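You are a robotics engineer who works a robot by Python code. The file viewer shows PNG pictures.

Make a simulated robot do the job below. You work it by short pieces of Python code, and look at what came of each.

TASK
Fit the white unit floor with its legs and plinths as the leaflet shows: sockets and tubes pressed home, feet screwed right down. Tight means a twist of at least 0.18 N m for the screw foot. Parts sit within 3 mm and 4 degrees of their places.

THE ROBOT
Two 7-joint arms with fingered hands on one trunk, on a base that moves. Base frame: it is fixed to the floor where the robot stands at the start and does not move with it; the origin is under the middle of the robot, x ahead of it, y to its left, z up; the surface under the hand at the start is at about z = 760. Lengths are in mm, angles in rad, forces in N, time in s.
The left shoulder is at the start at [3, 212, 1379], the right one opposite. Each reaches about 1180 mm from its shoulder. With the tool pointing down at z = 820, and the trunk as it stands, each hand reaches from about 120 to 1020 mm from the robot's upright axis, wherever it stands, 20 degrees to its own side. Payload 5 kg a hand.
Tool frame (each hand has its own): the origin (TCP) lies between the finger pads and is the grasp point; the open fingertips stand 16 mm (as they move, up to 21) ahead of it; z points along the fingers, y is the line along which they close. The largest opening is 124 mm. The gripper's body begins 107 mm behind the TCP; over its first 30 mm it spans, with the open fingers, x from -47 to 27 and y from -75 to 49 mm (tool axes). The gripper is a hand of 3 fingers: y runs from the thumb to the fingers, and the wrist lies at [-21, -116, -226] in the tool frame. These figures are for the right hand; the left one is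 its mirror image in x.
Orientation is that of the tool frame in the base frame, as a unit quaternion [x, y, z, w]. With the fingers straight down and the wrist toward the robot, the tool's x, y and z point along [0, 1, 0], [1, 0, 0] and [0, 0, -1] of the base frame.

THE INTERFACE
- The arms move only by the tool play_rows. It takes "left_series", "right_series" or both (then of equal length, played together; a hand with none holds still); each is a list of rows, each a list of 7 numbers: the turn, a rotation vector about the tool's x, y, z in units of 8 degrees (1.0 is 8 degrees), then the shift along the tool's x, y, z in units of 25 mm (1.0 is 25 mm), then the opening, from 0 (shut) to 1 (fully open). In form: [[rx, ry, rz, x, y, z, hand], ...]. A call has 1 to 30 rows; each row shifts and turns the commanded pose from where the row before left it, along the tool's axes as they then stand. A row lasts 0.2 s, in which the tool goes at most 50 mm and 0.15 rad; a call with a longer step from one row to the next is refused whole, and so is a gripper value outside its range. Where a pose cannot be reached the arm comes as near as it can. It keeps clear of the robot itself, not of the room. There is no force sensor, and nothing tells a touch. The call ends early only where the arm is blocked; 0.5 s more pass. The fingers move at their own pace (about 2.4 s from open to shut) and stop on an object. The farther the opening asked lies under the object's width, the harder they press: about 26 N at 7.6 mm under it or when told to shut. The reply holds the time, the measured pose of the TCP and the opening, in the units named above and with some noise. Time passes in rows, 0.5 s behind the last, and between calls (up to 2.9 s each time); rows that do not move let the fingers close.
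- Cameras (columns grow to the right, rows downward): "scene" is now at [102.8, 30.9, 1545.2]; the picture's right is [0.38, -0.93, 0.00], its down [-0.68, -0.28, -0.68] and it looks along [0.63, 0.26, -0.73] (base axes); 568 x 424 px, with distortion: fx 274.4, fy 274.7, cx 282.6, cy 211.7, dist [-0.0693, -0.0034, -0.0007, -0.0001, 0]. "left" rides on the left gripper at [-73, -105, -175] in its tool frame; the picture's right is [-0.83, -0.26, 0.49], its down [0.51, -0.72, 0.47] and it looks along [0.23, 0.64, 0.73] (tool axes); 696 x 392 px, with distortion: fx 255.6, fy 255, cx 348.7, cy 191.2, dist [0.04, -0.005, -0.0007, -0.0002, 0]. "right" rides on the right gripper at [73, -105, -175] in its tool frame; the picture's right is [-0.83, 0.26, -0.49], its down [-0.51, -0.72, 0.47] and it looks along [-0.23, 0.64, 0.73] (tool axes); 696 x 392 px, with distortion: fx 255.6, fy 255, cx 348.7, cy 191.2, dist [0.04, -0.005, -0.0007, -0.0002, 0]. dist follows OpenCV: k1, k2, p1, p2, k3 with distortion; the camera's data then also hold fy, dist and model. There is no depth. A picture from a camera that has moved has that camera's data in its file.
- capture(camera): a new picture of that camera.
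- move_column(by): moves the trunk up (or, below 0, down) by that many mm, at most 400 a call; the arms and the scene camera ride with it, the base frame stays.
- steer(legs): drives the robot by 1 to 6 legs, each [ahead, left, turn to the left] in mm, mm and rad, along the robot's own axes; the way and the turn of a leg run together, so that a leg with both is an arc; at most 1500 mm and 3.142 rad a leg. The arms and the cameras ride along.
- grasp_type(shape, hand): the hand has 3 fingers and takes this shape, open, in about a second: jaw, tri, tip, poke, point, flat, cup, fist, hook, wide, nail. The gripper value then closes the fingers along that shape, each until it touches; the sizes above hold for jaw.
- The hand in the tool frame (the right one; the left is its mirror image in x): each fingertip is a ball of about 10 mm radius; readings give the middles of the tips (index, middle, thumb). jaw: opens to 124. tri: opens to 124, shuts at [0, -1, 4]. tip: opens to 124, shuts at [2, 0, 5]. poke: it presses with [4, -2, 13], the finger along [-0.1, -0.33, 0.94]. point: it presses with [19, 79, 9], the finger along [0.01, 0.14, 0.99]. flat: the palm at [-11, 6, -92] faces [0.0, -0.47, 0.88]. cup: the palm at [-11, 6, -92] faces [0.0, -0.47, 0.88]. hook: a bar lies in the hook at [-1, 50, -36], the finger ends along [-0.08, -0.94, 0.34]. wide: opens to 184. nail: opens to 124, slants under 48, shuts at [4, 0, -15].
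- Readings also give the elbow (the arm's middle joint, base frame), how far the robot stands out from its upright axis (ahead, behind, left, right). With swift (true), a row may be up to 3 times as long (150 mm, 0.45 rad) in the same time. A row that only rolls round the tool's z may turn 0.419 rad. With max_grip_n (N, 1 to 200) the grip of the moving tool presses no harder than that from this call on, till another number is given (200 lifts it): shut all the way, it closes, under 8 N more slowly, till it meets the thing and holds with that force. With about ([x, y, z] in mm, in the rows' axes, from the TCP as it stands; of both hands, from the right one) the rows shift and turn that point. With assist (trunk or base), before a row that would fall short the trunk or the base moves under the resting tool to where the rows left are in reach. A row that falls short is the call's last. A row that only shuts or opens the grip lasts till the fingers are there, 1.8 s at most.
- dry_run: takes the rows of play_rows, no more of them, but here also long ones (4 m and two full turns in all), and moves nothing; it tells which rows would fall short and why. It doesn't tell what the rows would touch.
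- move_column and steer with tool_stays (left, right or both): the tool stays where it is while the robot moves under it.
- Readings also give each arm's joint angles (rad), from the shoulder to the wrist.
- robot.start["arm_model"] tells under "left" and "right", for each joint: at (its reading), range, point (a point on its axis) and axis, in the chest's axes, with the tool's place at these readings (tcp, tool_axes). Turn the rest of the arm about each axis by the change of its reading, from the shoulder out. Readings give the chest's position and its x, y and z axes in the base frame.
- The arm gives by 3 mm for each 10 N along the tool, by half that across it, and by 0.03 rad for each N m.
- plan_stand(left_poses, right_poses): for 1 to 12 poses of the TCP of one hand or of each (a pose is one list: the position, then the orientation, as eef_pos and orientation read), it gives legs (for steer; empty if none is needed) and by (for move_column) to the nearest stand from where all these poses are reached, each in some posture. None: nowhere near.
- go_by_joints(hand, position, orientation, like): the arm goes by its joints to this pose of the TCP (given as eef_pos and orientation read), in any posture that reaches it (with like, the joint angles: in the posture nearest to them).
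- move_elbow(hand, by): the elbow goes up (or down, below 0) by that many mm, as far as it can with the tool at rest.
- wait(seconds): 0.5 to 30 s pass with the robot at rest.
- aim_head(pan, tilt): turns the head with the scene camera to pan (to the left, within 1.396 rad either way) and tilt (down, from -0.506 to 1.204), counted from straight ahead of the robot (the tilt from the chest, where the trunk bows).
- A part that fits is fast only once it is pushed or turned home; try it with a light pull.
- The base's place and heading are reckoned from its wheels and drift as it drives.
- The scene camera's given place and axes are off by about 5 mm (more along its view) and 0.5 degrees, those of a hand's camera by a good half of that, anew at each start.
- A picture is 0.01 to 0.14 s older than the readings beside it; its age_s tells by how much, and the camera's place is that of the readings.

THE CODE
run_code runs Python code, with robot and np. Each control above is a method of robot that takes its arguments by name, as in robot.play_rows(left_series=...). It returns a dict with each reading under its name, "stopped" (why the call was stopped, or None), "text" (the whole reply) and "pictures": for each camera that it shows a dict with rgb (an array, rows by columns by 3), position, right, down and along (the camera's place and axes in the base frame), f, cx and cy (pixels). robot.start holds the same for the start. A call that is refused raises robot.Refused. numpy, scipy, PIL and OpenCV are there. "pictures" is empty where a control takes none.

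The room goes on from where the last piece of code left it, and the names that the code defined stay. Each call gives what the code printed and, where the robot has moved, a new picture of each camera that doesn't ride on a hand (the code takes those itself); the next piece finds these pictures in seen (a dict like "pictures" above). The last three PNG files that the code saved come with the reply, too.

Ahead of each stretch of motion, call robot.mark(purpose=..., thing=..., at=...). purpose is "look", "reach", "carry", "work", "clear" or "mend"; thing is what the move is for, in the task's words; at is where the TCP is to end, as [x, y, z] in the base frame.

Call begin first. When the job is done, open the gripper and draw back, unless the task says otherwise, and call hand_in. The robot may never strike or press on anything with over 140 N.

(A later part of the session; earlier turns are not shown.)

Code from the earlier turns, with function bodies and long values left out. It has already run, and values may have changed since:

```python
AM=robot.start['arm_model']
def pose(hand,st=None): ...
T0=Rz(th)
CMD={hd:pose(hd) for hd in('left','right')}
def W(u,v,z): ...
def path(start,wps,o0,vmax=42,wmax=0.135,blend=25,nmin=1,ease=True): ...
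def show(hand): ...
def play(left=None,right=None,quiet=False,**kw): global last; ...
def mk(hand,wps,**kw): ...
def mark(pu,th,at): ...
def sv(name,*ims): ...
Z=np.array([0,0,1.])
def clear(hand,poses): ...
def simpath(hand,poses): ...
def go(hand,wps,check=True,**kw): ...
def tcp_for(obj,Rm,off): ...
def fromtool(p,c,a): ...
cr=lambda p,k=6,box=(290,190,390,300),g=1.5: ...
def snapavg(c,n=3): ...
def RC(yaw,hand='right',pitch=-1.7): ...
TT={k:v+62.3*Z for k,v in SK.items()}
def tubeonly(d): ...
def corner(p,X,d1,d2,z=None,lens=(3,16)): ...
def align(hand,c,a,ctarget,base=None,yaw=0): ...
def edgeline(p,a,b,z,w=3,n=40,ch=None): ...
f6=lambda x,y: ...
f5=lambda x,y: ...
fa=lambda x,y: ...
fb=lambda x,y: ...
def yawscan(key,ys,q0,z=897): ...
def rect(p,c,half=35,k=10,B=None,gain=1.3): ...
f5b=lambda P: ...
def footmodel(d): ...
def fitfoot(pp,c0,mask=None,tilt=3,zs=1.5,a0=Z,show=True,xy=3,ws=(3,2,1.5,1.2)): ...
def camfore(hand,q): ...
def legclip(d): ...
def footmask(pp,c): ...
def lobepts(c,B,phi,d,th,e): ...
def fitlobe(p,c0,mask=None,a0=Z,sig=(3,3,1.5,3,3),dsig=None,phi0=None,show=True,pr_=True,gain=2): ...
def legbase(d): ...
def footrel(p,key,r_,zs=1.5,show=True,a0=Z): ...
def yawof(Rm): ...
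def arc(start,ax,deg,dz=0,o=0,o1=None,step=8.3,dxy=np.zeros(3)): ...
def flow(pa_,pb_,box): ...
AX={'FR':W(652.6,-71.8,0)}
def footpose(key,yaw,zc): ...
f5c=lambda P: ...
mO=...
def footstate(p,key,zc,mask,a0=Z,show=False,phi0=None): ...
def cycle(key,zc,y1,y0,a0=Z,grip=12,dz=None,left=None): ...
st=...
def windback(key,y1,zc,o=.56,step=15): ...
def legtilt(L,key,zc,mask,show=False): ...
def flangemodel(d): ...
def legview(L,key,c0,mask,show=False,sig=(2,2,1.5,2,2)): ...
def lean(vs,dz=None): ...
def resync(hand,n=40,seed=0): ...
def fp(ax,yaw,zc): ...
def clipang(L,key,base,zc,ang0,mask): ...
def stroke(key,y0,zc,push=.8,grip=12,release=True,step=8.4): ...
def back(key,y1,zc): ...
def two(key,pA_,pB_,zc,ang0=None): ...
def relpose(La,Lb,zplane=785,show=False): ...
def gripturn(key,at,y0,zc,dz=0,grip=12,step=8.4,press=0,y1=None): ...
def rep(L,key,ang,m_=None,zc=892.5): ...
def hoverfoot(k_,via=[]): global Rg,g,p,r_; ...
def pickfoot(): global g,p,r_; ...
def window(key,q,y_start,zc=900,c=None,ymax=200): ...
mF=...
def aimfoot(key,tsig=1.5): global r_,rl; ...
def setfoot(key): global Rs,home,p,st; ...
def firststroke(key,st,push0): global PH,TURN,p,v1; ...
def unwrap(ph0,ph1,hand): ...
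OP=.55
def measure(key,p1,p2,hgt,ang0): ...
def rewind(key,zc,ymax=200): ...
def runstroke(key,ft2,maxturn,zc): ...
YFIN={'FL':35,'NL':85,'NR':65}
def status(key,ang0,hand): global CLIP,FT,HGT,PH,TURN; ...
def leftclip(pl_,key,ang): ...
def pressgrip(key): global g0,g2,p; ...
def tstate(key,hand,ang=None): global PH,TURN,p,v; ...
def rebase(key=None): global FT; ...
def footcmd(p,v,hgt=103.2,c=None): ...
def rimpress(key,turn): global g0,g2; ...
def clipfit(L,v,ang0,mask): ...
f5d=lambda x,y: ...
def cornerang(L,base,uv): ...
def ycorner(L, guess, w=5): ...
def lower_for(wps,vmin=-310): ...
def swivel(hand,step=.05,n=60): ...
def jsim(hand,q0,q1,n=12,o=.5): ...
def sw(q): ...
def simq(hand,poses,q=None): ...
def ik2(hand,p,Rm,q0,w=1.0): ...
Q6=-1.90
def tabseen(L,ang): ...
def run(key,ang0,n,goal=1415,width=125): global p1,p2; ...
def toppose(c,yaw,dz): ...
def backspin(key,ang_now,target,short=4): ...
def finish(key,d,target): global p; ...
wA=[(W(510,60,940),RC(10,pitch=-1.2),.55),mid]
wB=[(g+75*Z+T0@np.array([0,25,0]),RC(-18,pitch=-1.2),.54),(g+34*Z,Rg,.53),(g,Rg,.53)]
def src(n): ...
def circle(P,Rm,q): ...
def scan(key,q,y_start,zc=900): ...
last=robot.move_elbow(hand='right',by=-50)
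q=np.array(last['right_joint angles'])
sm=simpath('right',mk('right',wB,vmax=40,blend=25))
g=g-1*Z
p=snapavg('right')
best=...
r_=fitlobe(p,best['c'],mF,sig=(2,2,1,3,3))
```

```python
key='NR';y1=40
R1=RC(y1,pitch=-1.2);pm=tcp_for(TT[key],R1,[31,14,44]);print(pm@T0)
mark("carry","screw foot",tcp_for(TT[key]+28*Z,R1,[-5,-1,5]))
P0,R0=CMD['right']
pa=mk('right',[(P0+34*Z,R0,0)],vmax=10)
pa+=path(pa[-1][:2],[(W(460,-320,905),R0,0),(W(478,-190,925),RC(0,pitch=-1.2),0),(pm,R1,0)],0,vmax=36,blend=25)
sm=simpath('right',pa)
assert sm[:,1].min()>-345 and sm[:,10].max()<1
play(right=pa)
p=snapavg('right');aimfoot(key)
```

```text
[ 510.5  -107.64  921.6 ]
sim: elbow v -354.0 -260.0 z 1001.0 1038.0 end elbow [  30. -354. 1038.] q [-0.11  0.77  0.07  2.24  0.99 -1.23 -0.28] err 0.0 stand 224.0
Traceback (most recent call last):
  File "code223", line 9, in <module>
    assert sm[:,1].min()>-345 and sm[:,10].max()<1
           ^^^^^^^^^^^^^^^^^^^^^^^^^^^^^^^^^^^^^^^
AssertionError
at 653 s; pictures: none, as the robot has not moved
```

```python
key='NR';y1=25
R1=RC(y1,pitch=-1.2);pm=tcp_for(TT[key],R1,[31,14,44]);print(pm@T0)
P0,R0=CMD['right']
pa=mk('right',[(P0+34*Z,R0,0)],vmax=10)
pa+=path(pa[-1][:2],[(W(460,-320,905),R0,0),(W(478,-190,925),RC(0,pitch=-1.2),0),(pm,R1,0)],0,vmax=36,blend=25)
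sm=simpath('right',pa)
assert sm[:,1].min()>-332 and sm[:,10].max()<1
play(right=pa)
p=snapavg('right');aimfoot(key)
```

```text
[ 501.58 -108.7   921.6 ]
sim: elbow v -324.0 -260.0 z 1001.0 1014.0 end elbow [   4. -324. 1014.] q [-0.16  0.68  0.11  2.32  0.76 -1.26 -0.03] err 0.0 stand 228.0
right t 656.2 tcp [ 501.41 -109.59  922.9 ] err [-0.17 -0.89  1.3 ] rot [-0.37  0.29 -0.01] w 43.6 
   elbow [   3.91 -327.63 1014.9 ] q [-0.161, 0.695, 0.096, 2.318, 0.756, -1.265, -0.016] chest [28.9, 198.1, 1381.1]  
view 260 c [ 504.17 -114.8   917.92] tilt [0.54 0.48] +- [0.51 0.07 0.84 0.45 0.5 ] n 79 100 | tool [-5.83  0.66  4.73] [0.03 1.44] phase world 25.2 tool 0.4 
view 260 c [503.92 -76.33 877.85] d [ 1.92 -2.03 -0.05  0.12 -0.17] +- [0.17 0.06 0.26 0.1  0.08] n [46, 30, 25, 48, 14, 35] med 0.11
at 656 s; pictures: scene, a.png
```

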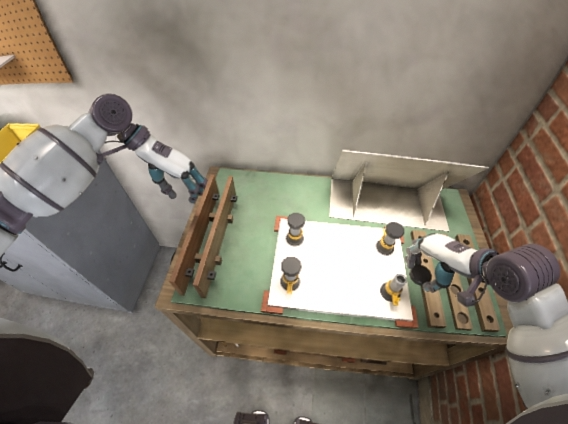

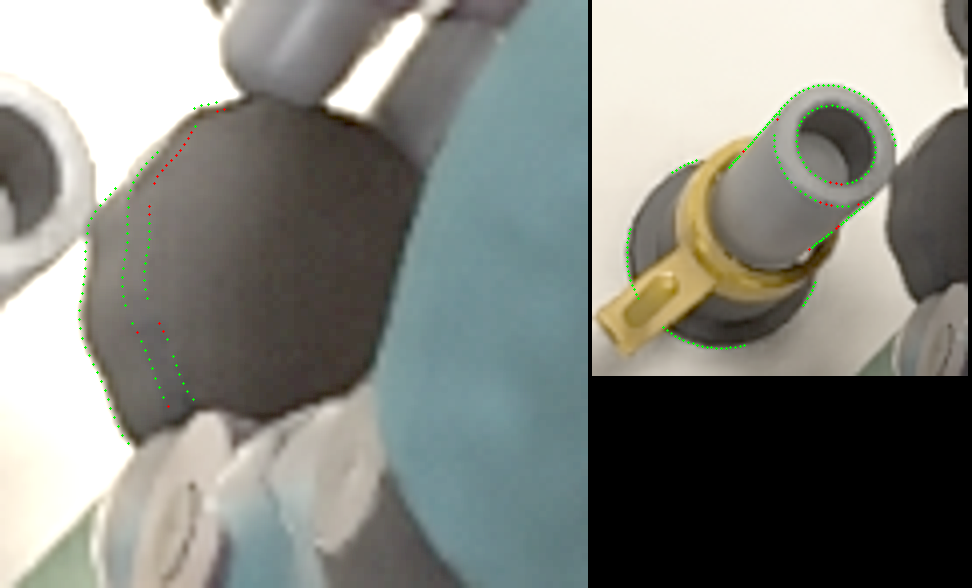

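```python
setfoot(key)
print((pose('right')[0]-CMD['right'][0])@T0)
```

```text
right t 658.1 tcp [500.39 -69.84 910.6 ] err [-0.92  0.4   4.06] rot [-0.08  0.05 -0.11] w 45.1 
   elbow [   8.3  -306.58  999.7 ] q [-0.134, 0.646, 0.01, 2.332, 0.665, -1.267, 0.024] chest [27.0, 198.5, 1381.9]  
n 84 rel [  0.21  -0.23 116.6 ] at height 116.3: [  0.44  -0.27 116.3 ] tilt [ 0.26 -0.64] ct [-6.86  0.9   5.52] phase 24.75158949469888
[-0.92  0.4   4.06]
at 658 s; pictures: scene, a.png
```

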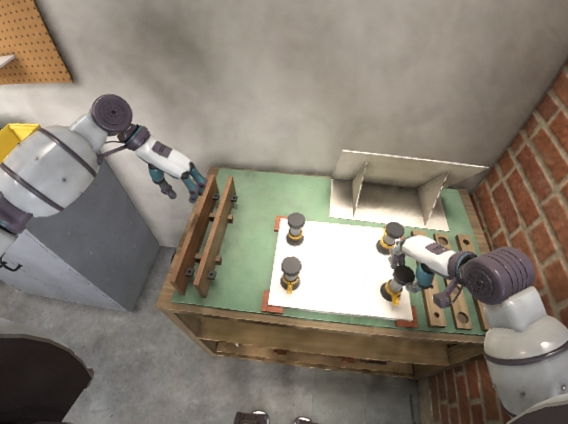

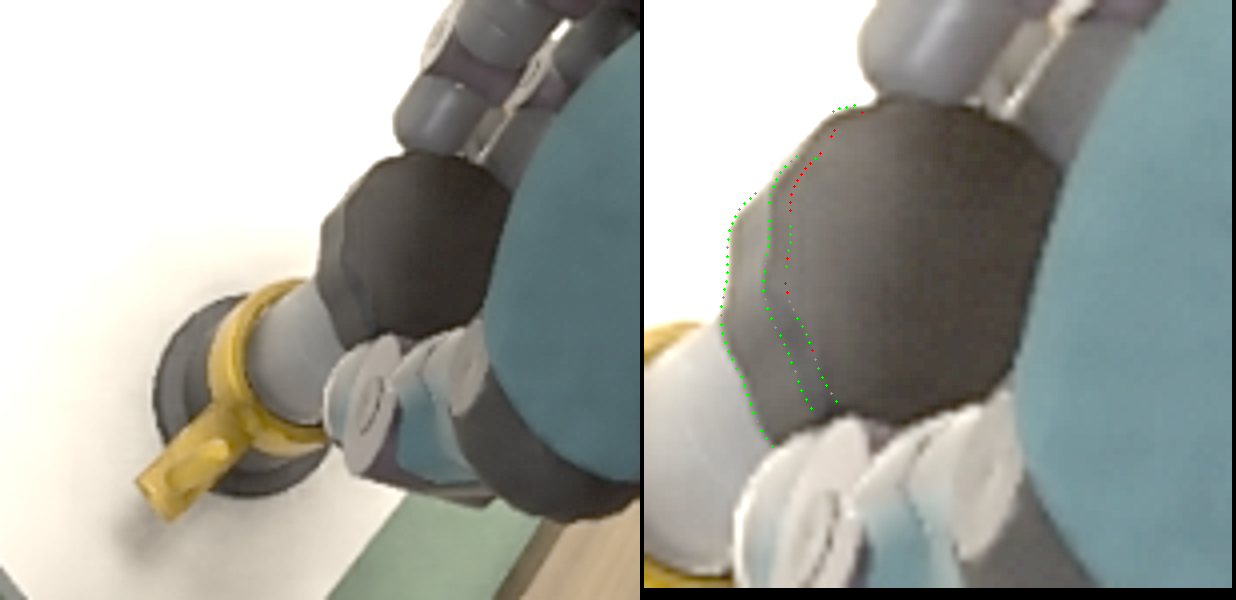

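```python
import dis
def pseudo(f):
    out=[];ln=None
    for i in dis.get_instructions(f):
        if i.opname in('RESUME','PRECALL','PUSH_NULL','CACHE','KW_NAMES','POP_TOP'): continue
        s=i.argrepr.replace('NULL + ','').replace('NULL|self + ','') if i.argrepr else i.opname
        if i.opname.startswith('STORE'): s='->'+s+';'
        if i.opname=='CALL': s='()'+str(i.arg)
        if i.opname=='BINARY_SUBSCR': s='[]'
        out.append(s)
    print(' '.join(out))
pseudo(firststroke);print();pseudo(window);print();pseudo(status);print();pseudo(tstate);print();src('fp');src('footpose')
q=np.array(last['right_joint angles']);print(window(key,q,25))
```

```text
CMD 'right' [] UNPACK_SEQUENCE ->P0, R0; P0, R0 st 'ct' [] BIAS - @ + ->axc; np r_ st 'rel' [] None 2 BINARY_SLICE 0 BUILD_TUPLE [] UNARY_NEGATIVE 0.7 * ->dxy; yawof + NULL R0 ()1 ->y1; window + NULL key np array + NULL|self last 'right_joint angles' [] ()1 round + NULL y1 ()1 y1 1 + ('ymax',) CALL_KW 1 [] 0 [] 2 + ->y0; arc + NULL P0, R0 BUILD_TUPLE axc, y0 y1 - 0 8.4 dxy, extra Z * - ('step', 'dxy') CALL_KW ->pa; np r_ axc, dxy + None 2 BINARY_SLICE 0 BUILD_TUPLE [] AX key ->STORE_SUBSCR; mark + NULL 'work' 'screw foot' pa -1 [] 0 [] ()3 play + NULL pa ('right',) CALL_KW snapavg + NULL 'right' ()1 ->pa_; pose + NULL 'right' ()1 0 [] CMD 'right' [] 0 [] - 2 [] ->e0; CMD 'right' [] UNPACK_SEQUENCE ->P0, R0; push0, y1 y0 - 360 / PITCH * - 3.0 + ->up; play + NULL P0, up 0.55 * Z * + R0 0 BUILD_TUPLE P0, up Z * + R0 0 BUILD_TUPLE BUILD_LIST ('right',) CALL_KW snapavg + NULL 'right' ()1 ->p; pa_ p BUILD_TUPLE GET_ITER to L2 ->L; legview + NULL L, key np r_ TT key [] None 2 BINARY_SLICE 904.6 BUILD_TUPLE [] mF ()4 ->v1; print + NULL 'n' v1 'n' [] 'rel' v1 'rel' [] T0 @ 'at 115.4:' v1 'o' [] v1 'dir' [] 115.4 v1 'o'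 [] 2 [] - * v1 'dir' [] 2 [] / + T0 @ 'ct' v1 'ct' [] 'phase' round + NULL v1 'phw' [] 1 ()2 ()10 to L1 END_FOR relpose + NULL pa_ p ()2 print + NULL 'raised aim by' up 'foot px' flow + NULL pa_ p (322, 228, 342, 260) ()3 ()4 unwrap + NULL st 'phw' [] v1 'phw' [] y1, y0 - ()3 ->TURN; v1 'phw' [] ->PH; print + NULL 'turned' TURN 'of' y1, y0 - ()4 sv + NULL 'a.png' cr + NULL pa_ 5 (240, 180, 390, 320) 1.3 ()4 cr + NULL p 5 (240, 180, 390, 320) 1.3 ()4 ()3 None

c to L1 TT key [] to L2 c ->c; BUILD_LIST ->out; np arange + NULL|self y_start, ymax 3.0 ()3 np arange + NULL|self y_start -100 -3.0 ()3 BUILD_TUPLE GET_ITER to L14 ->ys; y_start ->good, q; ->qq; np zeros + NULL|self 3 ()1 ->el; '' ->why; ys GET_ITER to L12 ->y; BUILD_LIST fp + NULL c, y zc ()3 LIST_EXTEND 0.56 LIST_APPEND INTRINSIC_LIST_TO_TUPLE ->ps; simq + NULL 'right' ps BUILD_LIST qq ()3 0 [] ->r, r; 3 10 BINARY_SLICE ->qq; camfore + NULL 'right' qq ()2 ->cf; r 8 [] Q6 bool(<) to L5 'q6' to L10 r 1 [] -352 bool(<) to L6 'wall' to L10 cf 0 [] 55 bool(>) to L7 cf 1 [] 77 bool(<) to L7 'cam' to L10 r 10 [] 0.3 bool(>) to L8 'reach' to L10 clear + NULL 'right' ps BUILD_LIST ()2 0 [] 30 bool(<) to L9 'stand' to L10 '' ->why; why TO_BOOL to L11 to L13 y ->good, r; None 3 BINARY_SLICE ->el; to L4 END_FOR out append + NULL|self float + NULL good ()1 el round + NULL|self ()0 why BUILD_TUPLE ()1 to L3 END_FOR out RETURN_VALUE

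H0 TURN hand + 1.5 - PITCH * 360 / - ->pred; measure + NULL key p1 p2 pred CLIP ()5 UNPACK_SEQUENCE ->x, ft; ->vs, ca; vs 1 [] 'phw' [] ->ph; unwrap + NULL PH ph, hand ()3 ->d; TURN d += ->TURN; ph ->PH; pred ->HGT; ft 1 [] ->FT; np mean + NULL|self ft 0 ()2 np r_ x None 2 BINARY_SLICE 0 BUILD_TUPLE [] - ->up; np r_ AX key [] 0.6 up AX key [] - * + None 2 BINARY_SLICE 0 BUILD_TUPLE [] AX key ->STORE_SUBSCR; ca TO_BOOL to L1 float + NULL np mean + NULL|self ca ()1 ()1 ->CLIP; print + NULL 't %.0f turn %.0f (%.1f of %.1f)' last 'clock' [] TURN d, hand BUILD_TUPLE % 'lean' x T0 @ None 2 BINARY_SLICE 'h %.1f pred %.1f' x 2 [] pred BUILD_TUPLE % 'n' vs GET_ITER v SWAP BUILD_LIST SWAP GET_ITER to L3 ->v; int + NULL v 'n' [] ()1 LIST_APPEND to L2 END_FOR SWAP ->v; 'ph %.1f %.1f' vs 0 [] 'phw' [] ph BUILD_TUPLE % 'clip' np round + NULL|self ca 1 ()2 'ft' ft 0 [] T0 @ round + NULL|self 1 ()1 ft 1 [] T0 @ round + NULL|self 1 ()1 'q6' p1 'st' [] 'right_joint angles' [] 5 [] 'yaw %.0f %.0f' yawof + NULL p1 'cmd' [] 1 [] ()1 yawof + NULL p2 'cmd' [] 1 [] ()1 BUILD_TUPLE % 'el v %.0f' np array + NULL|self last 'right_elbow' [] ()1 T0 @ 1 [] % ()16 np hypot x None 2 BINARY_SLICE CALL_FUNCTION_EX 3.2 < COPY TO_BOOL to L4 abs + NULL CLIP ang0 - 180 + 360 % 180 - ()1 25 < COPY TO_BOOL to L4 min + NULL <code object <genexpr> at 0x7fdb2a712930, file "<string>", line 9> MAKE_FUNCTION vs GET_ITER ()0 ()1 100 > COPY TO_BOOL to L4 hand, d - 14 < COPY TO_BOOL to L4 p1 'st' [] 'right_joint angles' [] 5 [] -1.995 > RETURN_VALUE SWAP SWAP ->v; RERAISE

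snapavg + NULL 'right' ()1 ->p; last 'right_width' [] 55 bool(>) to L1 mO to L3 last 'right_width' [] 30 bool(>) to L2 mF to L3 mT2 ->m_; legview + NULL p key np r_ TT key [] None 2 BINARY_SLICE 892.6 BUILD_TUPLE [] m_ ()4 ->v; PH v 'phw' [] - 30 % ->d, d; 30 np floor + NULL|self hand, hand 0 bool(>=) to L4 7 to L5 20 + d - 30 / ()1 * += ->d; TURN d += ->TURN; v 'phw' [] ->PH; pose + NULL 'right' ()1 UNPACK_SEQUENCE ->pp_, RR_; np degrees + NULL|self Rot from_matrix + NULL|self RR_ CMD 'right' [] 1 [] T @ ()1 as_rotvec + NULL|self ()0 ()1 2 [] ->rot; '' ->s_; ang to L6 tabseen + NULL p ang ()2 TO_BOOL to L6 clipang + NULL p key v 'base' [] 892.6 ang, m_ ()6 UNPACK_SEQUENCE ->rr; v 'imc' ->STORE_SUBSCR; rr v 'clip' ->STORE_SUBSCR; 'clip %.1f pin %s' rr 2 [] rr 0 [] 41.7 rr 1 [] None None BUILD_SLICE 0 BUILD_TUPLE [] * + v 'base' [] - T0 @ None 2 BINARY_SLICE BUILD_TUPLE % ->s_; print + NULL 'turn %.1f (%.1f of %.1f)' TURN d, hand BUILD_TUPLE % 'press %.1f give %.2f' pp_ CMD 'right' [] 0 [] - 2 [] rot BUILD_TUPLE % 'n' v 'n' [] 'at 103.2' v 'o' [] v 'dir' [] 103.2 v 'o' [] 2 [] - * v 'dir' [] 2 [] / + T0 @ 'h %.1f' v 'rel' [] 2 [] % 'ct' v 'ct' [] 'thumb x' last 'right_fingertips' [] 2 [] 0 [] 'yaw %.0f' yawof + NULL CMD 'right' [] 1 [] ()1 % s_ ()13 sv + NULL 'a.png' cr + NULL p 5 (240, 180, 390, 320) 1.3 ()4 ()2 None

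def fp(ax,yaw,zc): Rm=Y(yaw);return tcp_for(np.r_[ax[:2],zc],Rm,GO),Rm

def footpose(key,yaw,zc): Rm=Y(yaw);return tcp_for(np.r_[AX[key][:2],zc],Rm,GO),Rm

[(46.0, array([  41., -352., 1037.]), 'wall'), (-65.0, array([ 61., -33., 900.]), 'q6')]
at 658 s; pictures: none, as the robot has not moved
```

```python
firststroke(key,st,3.2,0)
```

```text
right t 660.8 tcp [509.73 -72.77 909.3 ] err [0.47 0.03 2.76] rot [-0.09 -0.    0.16] w 44.8 
   elbow [ 68.86 -78.28 902.5 ] q [0.042, 0.136, -0.188, 2.3, -0.572, -1.941, 1.028] chest [27.5, 197.9, 1380.6]  
right t 661.6 tcp [508.03 -71.68 910.7 ] err [-1.22  1.12 -1.19] rot [-0.13  0.22  0.16] w 44.3 
   elbow [ 70.42 -74.12 902.4 ] q [0.044, 0.134, -0.188, 2.304, -0.576, -1.946, 1.025] chest [28.9, 196.4, 1379.7]  
n 104 rel [  0.84  -0.2  115.77] at 115.4: [  0.81  -0.48 115.4 ] ct [-6.98  0.64  4.85] phase 28.8
n 106 rel [  0.41  -0.24 116.45] at 115.4: [  0.3   -1.05 115.4 ] ct [-6.99  0.81  5.75] phase 28.2
262 263 turn [-0.05  0.24  0.03] shift [-0.6   0.03  1.44] sd [0.01 0.07] n 148 med 0.13
raised aim by 5.344474636738483 foot px [-0.42 -0.07]
turned 86.54370367930183 of 87.99689450689888
at 662 s; pictures: scene, a.png
```

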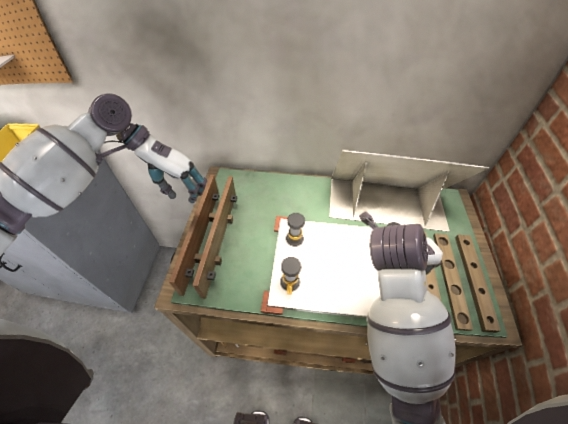

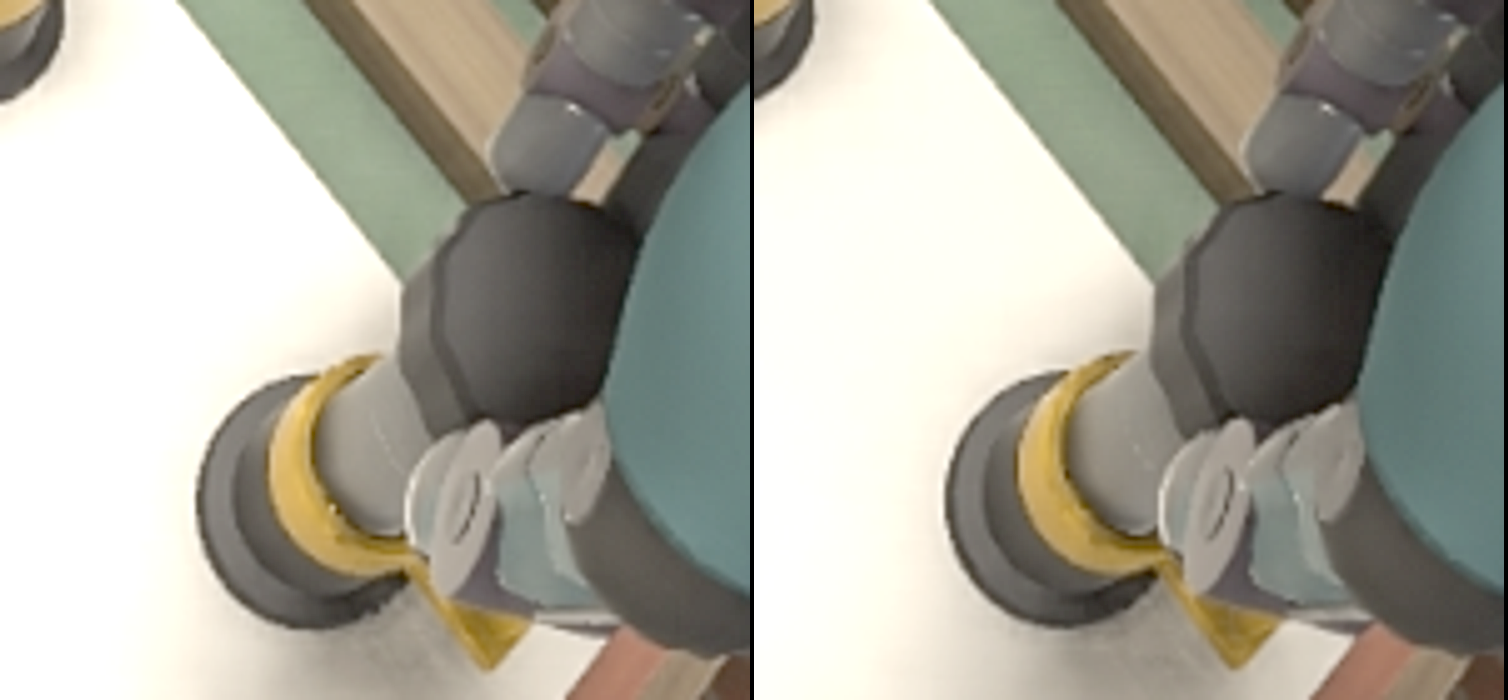

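```python
WALL=-335
def window(key,q,y_start,zc=900,c=None,ymax=200):
    c=TT[key] if c is None else c;out=[]
    for ys in(np.arange(y_start,ymax,3.),np.arange(y_start,-100,-3.)):
        good,qq=y_start,q;el=np.zeros(3);why=''
        for y in ys:
            ps=(*fp(c,y,zc),.56);r=simq('right',[ps],qq)[0];qq=r[3:10];cf=camfore('right',qq)
            why='q6' if r[8]<Q6 else 'wall' if r[1]<WALL else 'cam' if (cf[0]>55 and cf[1]<77) else 'reach' if r[10]>.3 else 'stand' if clear('right',[ps])[0]<30 else ''
            if why: break
            good,el=y,r[:3]
        out.append((float(good),el.round(),why))
    return out
q=np.array(last['right_joint angles'])
print(window(key,q,-33))
for r in scan('NR',q,-63,905):
    if -75<=r[0]<=75: print(r)
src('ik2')
print(AM['right']['range'])
```

```text
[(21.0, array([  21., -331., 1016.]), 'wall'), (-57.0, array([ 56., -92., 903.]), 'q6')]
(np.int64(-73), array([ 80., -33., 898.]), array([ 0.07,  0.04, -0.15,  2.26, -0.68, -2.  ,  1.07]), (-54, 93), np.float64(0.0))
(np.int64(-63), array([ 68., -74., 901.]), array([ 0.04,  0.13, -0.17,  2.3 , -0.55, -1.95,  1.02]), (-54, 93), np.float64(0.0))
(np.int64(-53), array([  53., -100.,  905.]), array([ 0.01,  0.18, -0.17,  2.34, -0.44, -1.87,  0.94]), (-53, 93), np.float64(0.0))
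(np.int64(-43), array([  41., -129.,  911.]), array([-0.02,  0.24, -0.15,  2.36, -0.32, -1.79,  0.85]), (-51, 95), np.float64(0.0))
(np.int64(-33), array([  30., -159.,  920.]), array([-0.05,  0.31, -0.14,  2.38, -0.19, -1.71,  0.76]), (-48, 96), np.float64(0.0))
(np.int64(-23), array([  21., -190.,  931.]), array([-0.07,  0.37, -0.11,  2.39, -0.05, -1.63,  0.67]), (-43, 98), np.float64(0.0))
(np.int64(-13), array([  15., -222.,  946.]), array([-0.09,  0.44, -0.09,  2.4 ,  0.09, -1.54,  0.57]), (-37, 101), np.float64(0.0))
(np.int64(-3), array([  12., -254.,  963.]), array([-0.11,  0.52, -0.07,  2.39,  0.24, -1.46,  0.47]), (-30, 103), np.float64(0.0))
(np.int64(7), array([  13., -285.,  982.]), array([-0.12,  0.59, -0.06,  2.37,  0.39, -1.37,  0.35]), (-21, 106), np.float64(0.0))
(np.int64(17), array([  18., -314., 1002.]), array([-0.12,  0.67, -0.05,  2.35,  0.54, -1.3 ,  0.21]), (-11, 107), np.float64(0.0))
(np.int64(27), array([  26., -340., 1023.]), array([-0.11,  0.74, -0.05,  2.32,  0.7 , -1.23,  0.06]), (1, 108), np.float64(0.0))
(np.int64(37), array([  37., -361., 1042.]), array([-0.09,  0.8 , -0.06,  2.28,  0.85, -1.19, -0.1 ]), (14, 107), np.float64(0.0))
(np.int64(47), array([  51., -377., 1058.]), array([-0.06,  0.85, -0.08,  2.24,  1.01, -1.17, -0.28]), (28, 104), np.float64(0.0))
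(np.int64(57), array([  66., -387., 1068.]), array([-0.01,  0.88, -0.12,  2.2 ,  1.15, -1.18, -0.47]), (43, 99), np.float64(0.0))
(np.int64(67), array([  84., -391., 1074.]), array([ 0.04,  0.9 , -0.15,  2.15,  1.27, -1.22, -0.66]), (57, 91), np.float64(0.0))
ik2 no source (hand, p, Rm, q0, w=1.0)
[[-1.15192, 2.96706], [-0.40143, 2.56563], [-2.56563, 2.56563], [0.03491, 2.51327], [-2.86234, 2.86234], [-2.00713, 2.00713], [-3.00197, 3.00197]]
at 662 s; pictures: none, as the robot has not moved
```

```python
WALL=-338
def rewind(key,zc,ymax=200):
    q=np.array(last['right_joint angles']);yn=yawof(CMD['right'][1])
    y1=min(window(key,q,round(yn)+30,ymax=ymax+3)[0][0],ymax)
    pa=windback(key,y1,zc,o=OP);sm=simq('right',pa)
    while sm[:,1].min()<WALL-2:
        y1-=2;pa=windback(key,y1,zc,o=OP);sm=simq('right',pa)
    assert sm[:,10].max()<.5 and clear('right',pa).min()>25
    play(right=pa,swift=True,quiet=True);assert not last['stopped']
mark("work","screw foot",CMD['right'][0])
P0,R0=CMD['right']
play(right=[(P0-2.4*Z,R0,OP)],quiet=True)
p1=snapavg('right');rewind(key,905.5);p2=snapavg('right')
CLIP=-179.5;YFIN['NR']=25
print(status(key,-179.2,0))
sv('a.png',cr(p1,5,(240,190,390,340),1.3),cr(p2,5,(240,190,390,340),1.3))
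show('right')
```

```text
t 665 turn 87 (0.1 of 0.0) lean [ 0.32 -0.51] h 116.3 pred 116.4 n [144, 130] ph 28.2 28.1 clip [179.2] ft [503.3 -75.8 903.1] [503.1 -74.5 904.8] q6 -1.946 yaw -63 21 el v -332
True
right t 664.7 tcp [502.39 -70.87 905.5 ] err [-0.53  0.51  0.  ] rot [-0.2   0.3  -0.28] w 67.0 
   elbow [  24.54 -332.18 1015.7 ] q [-0.108, 0.717, -0.056, 2.335, 0.609, -1.265, 0.176] chest [29.1, 198.0, 1380.3]
at 665 s; pictures: scene, a.png
```

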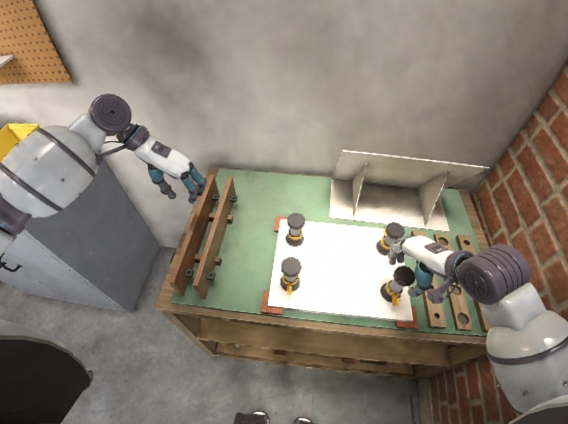

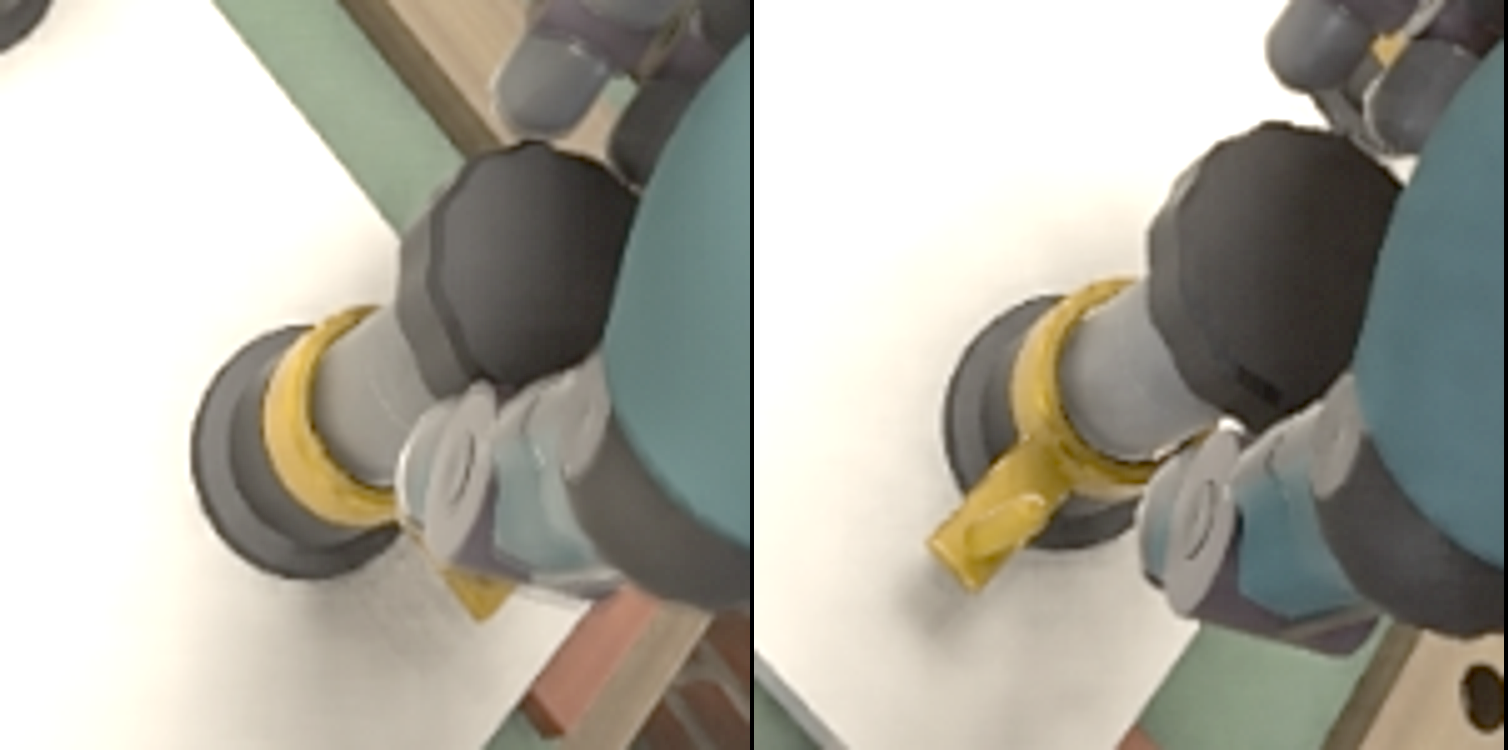

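```python
run(key,-179.2,3,goal=1415,width=85)
```

```text
t 671 turn 160 (73.8 of 78.0) lean [-0.25  0.11] h 115.9 pred 115.7 n [154, 119] ph 14.5 14.3 clip [179.5] ft [503.1 -75.3 904.3] [503.  -74.6 903.7] q6 -1.909 yaw -57 21 el v -330
t 678 turn 237 (77.0 of 78.0) lean [-0.18 -0.19] h 114.8 pred 114.9 n [155, 132] ph 27.5 27.3 clip [177.9] ft [502.9 -75.3 903.7] [503.1 -75.2 903.5] q6 -1.902 yaw -57 21 el v -330
t 684 turn 311 (73.7 of 78.0) lean [-0.56 -0.02] h 114.3 pred 114.2 n [153, 127] ph 14.1 13.7 clip [178.8] ft [502.8 -75.6 903. ] [503.2 -75.3 902.1] q6 -1.894 yaw -57 21 el v -328
at 684 s; pictures: scene, a.png
```

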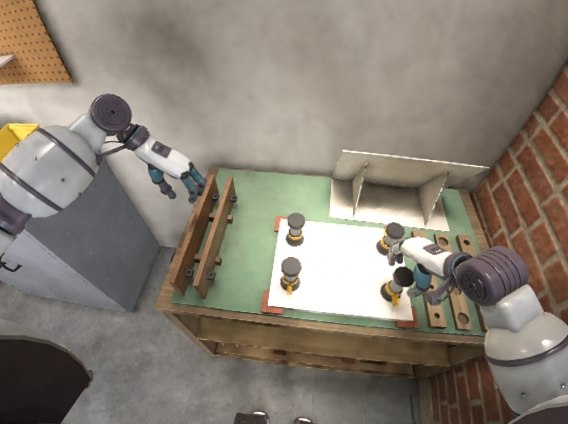

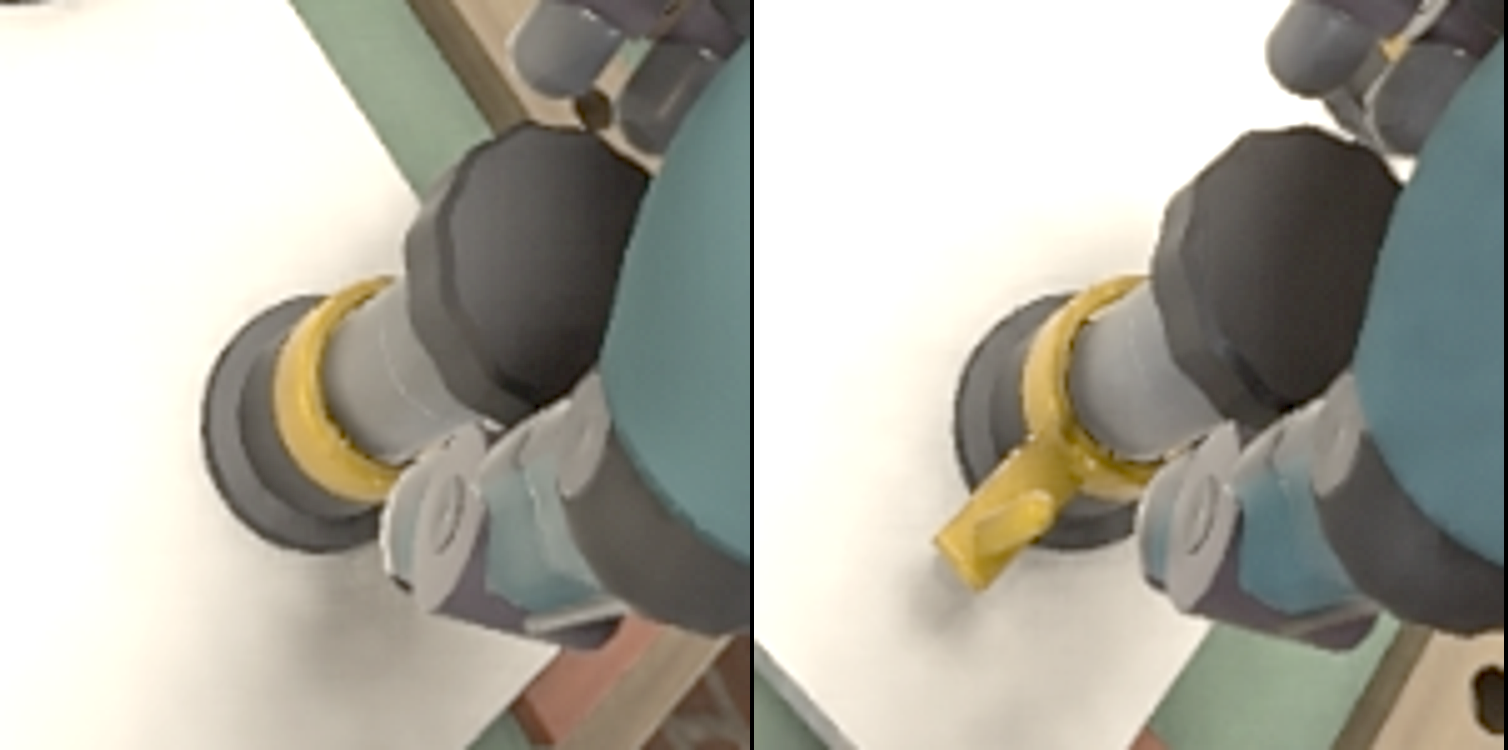

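```python
run(key,-179.2,6,goal=1415,width=85)
```

```text
t 691 turn 388 (77.1 of 78.0) lean [-0.16  0.14] h 113.9 pred 113.5 n [155, 126] ph 27.0 26.6 clip [176.8] ft [503.2 -75.1 903. ] [502.8 -75.9 901.9] q6 -1.897 yaw -57 21 el v -331
t 697 turn 460 (71.5 of 78.0) lean [-1.44  0.43] h 113.1 pred 112.7 n [148, 129] ph 15.7 15.2 clip [176.8] ft [501.5 -75.3 902.8] [502.1 -75.4 901.8] q6 -1.894 yaw -57 21 el v -333
t 703 turn 537 (76.9 of 78.0) lean [-0.62  0.78] h 112.0 pred 112.0 n [153, 132] ph 28.5 28.2 clip [176.3] ft [502.7 -75.  902.1] [502.9 -75.5 900.9] q6 -1.888 yaw -57 21 el v -330
t 710 turn 613 (76.2 of 78.0) lean [-0.65  0.18] h 111.1 pred 111.3 n [157, 133] ph 12.3 12.0 clip [175.4] ft [503.  -75.5 899.5] [502.3 -75.3 901.9] q6 -1.892 yaw -57 21 el v -330
t 716 turn 689 (76.0 of 78.0) lean [-1.04 -0.01] h 110.6 pred 110.5 n [157, 143] ph 25.7 26.0 clip [174.4] ft [503.1 -76.4 899.5] [501.9 -75.7 900.6] q6 -1.897 yaw -57 21 el v -333
t 722 turn 761 (72.3 of 78.0) lean [-0.23 -0.34] h 109.2 pred 109.8 n [159, 130] ph 13.7 13.7 clip [173.7] ft [503.3 -76.1 899.8] [502.4 -76.4 899.8] q6 -1.894 yaw -57 21 el v -331
at 722 s; pictures: scene, a.png
```

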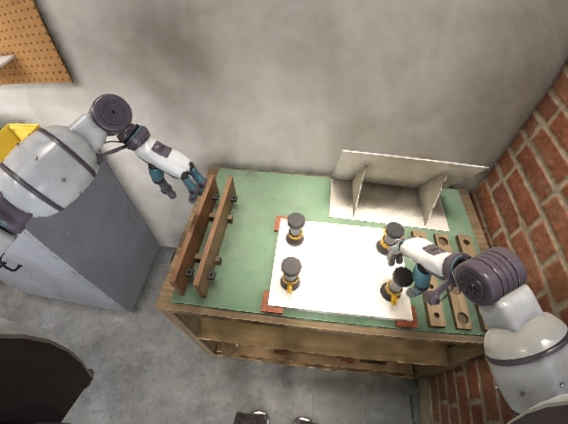

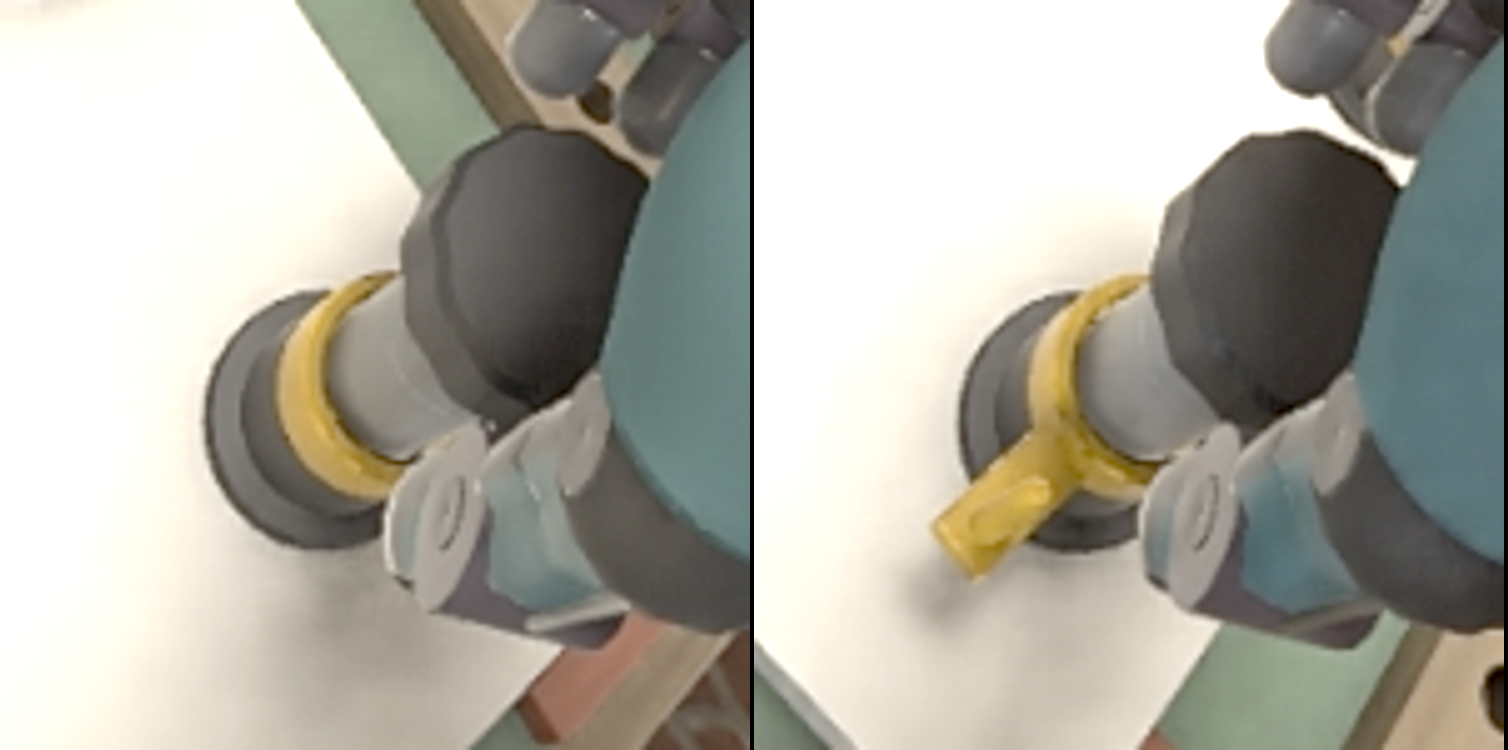

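```python
run(key,-179.2,5,goal=1420,width=78)
```

```text
t 728 turn 835 (74.3 of 74.7) lean [-0.24 -0.16] h 109.0 pred 109.1 n [151, 130] ph 29.8 29.4 clip [172.7] ft [503.1 -76.5 899.6] [502.9 -76.2 898.3] q6 -1.866 yaw -54 21 el v -331
t 735 turn 908 (72.8 of 74.6) lean [-0.47 -0.22] h 108.1 pred 108.4 n [158, 135] ph 17.0 16.6 clip [172.] ft [502.9 -76.4 898.4] [502.8 -76.5 899.1] q6 -1.855 yaw -54 21 el v -329
t 742 turn 982 (73.5 of 74.6) lean [-0.24 -0.  ] h 107.6 pred 107.7 n [155, 121] ph 3.3 3.1 clip [172.3] ft [502.9 -76.8 897.5] [502.6 -76.2 898. ] q6 -1.854 yaw -54 24 el v -342
t 745 turn 982 (0.3 of 0.0) lean [-4.17  0.71] h 113.4 pred 107.7 n [125, 127] ph 2.9 2.7 clip [172.3 171.9] ft [499.3 -75.6 902.1] [498.9 -75.3 903.5] q6 -1.213 yaw 24 22 el v -338
CHECK
at 745 s; pictures: scene, a.png
```

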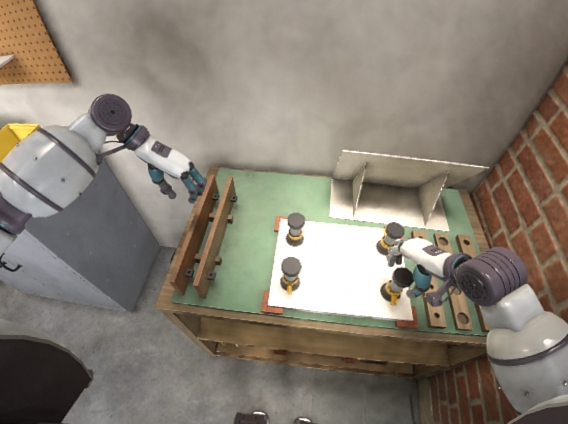

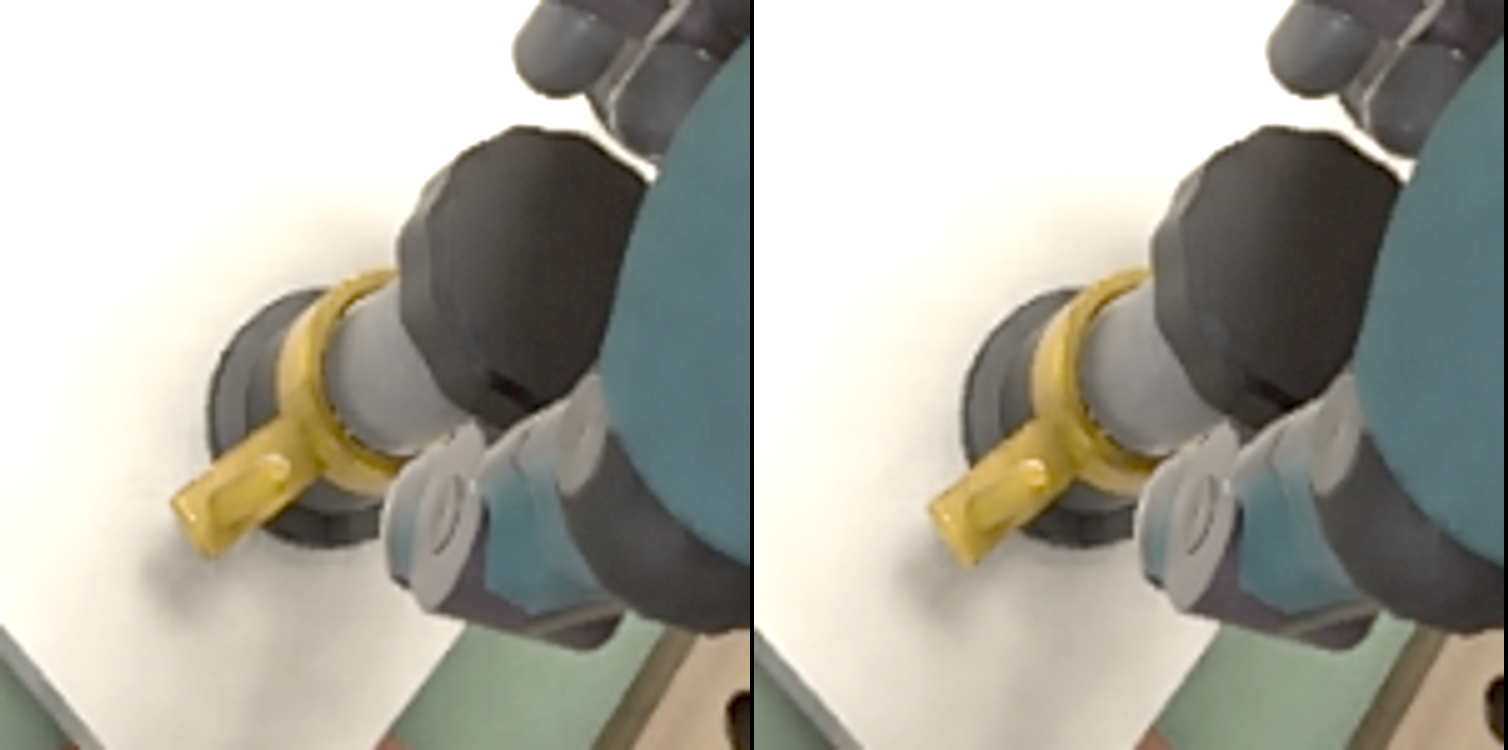

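```python
def window(key,q,y_start,zc=900,c=None,ymax=200):
    c=TT[key] if c is None else c;out=[]
    for j,ys in enumerate((np.arange(y_start,ymax,3.),np.arange(y_start,-100,-3.))):
        good,qq=y_start,q;el=np.zeros(3);why=''
        for y in ys:
            ps=(*fp(c,y,zc),.56);r=simq('right',[ps],qq)[0];qq=r[3:10];cf=camfore('right',qq)
            why='q6' if r[8]<Q6 else 'wall' if (r[1]<WALL and j==0) else 'cam' if (cf[0]>55 and cf[1]<77) else 'reach' if r[10]>.3 else 'stand' if clear('right',[ps])[0]<30 else ''
            if why: break
            good,el=y,r[:3]
        out.append((float(good),el.round(),why))
    return out
_rew=rewind
def rewind(key,zc,ymax=200): _rew(key,zc,min(ymax,21))
v=legview(p2,key,np.r_[TT[key][:2],897],mO)
print('at 107.7',(v['o']+v['dir']*(107.7-v['o'][2])/v['dir'][2])@T0,v['n'])
FT=footcmd(p2,v,hgt=107.7);print(FT@T0,AX[key]@T0,CMD['right'][0]@T0)
assert np.linalg.norm(FT@T0-[502.6,-76.2,898])<2.5
run(key,-179.2,3,goal=1420,width=78)
```

```text
at 107.7 [ -0.36  -0.22 107.7 ] 129
[502.67 -76.27 897.81] [503.21 -76.27   0.  ] [502.14 -72.14 898.22]
t 751 turn 1050 (68.0 of 74.5) lean [ 0.11 -0.03] h 106.8 pred 107.0 n [151, 136] ph 25.0 24.8 clip [171.9] ft [502.6 -76.6 898. ] [503.7 -75.9 895.9] q6 -1.847 yaw -52 21 el v -333
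t 758 turn 1124 (73.8 of 75.5) lean [-0.08  0.19] h 106.1 pred 106.3 n [151, 139] ph 11.4 11.0 clip [171.4] ft [503.  -76.  896.2] [503.  -76.  897.1] q6 -1.852 yaw -55 21 el v -333
t 764 turn 1198 (73.8 of 75.6) lean [-0.16  0.15] h 105.5 pred 105.6 n [154, 135] ph 27.4 27.2 clip [171.] ft [502.4 -76.3 896.7] [502.1 -75.5 895.2] q6 -1.857 yaw -55 21 el v -335
at 764 s; pictures: scene, a.png
```

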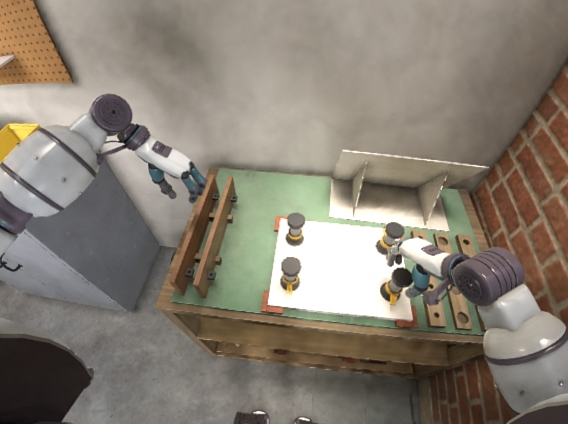

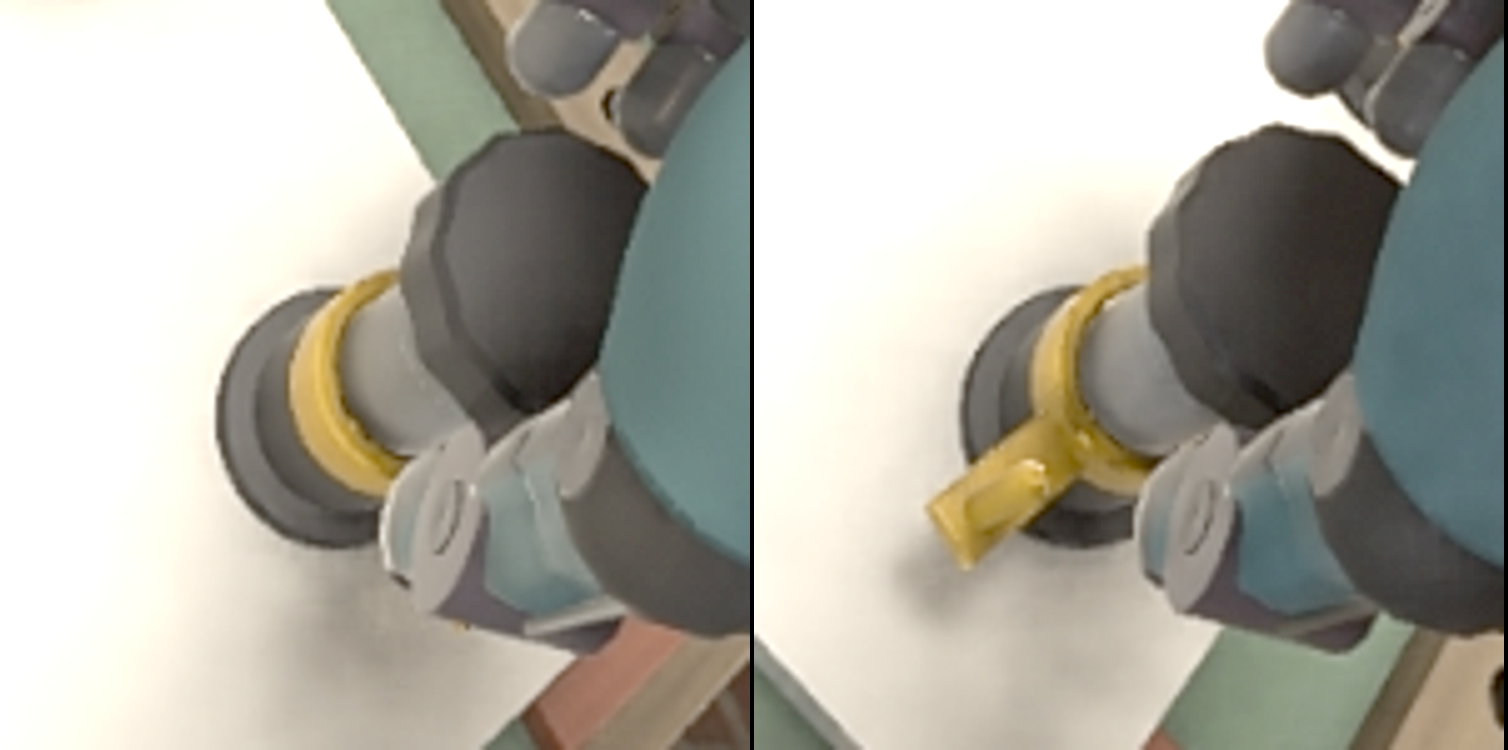

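```python
run(key,-179.2,3,goal=1422,width=78)
```

```text
t 771 turn 1272 (74.8 of 76.3) lean [-0.35 -0.19] h 104.5 pred 104.9 n [153, 127] ph 12.3 12.3 clip [170.1] ft [501.3 -76.9 895.4] [501.9 -76.5 895.2] q6 -1.857 yaw -55 21 el v -334
t 778 turn 1347 (74.3 of 76.3) lean [-0.78  0.16] h 104.4 pred 104.2 n [154, 130] ph 27.8 28.0 clip [169.6] ft [502.2 -76.6 894.3] [502.  -77.1 894.8] q6 -1.859 yaw -55 21 el v -332
t 784 turn 1423 (76.0 of 76.8) lean [-0.97  0.21] h 103.3 pred 103.4 n [156, 138] ph 12.2 12.0 clip [169.7] ft [501.6 -77.1 894.4] [501.7 -76.5 894.1] q6 -1.857 yaw -56 21 el v -333
at 784 s; pictures: scene, a.png
```

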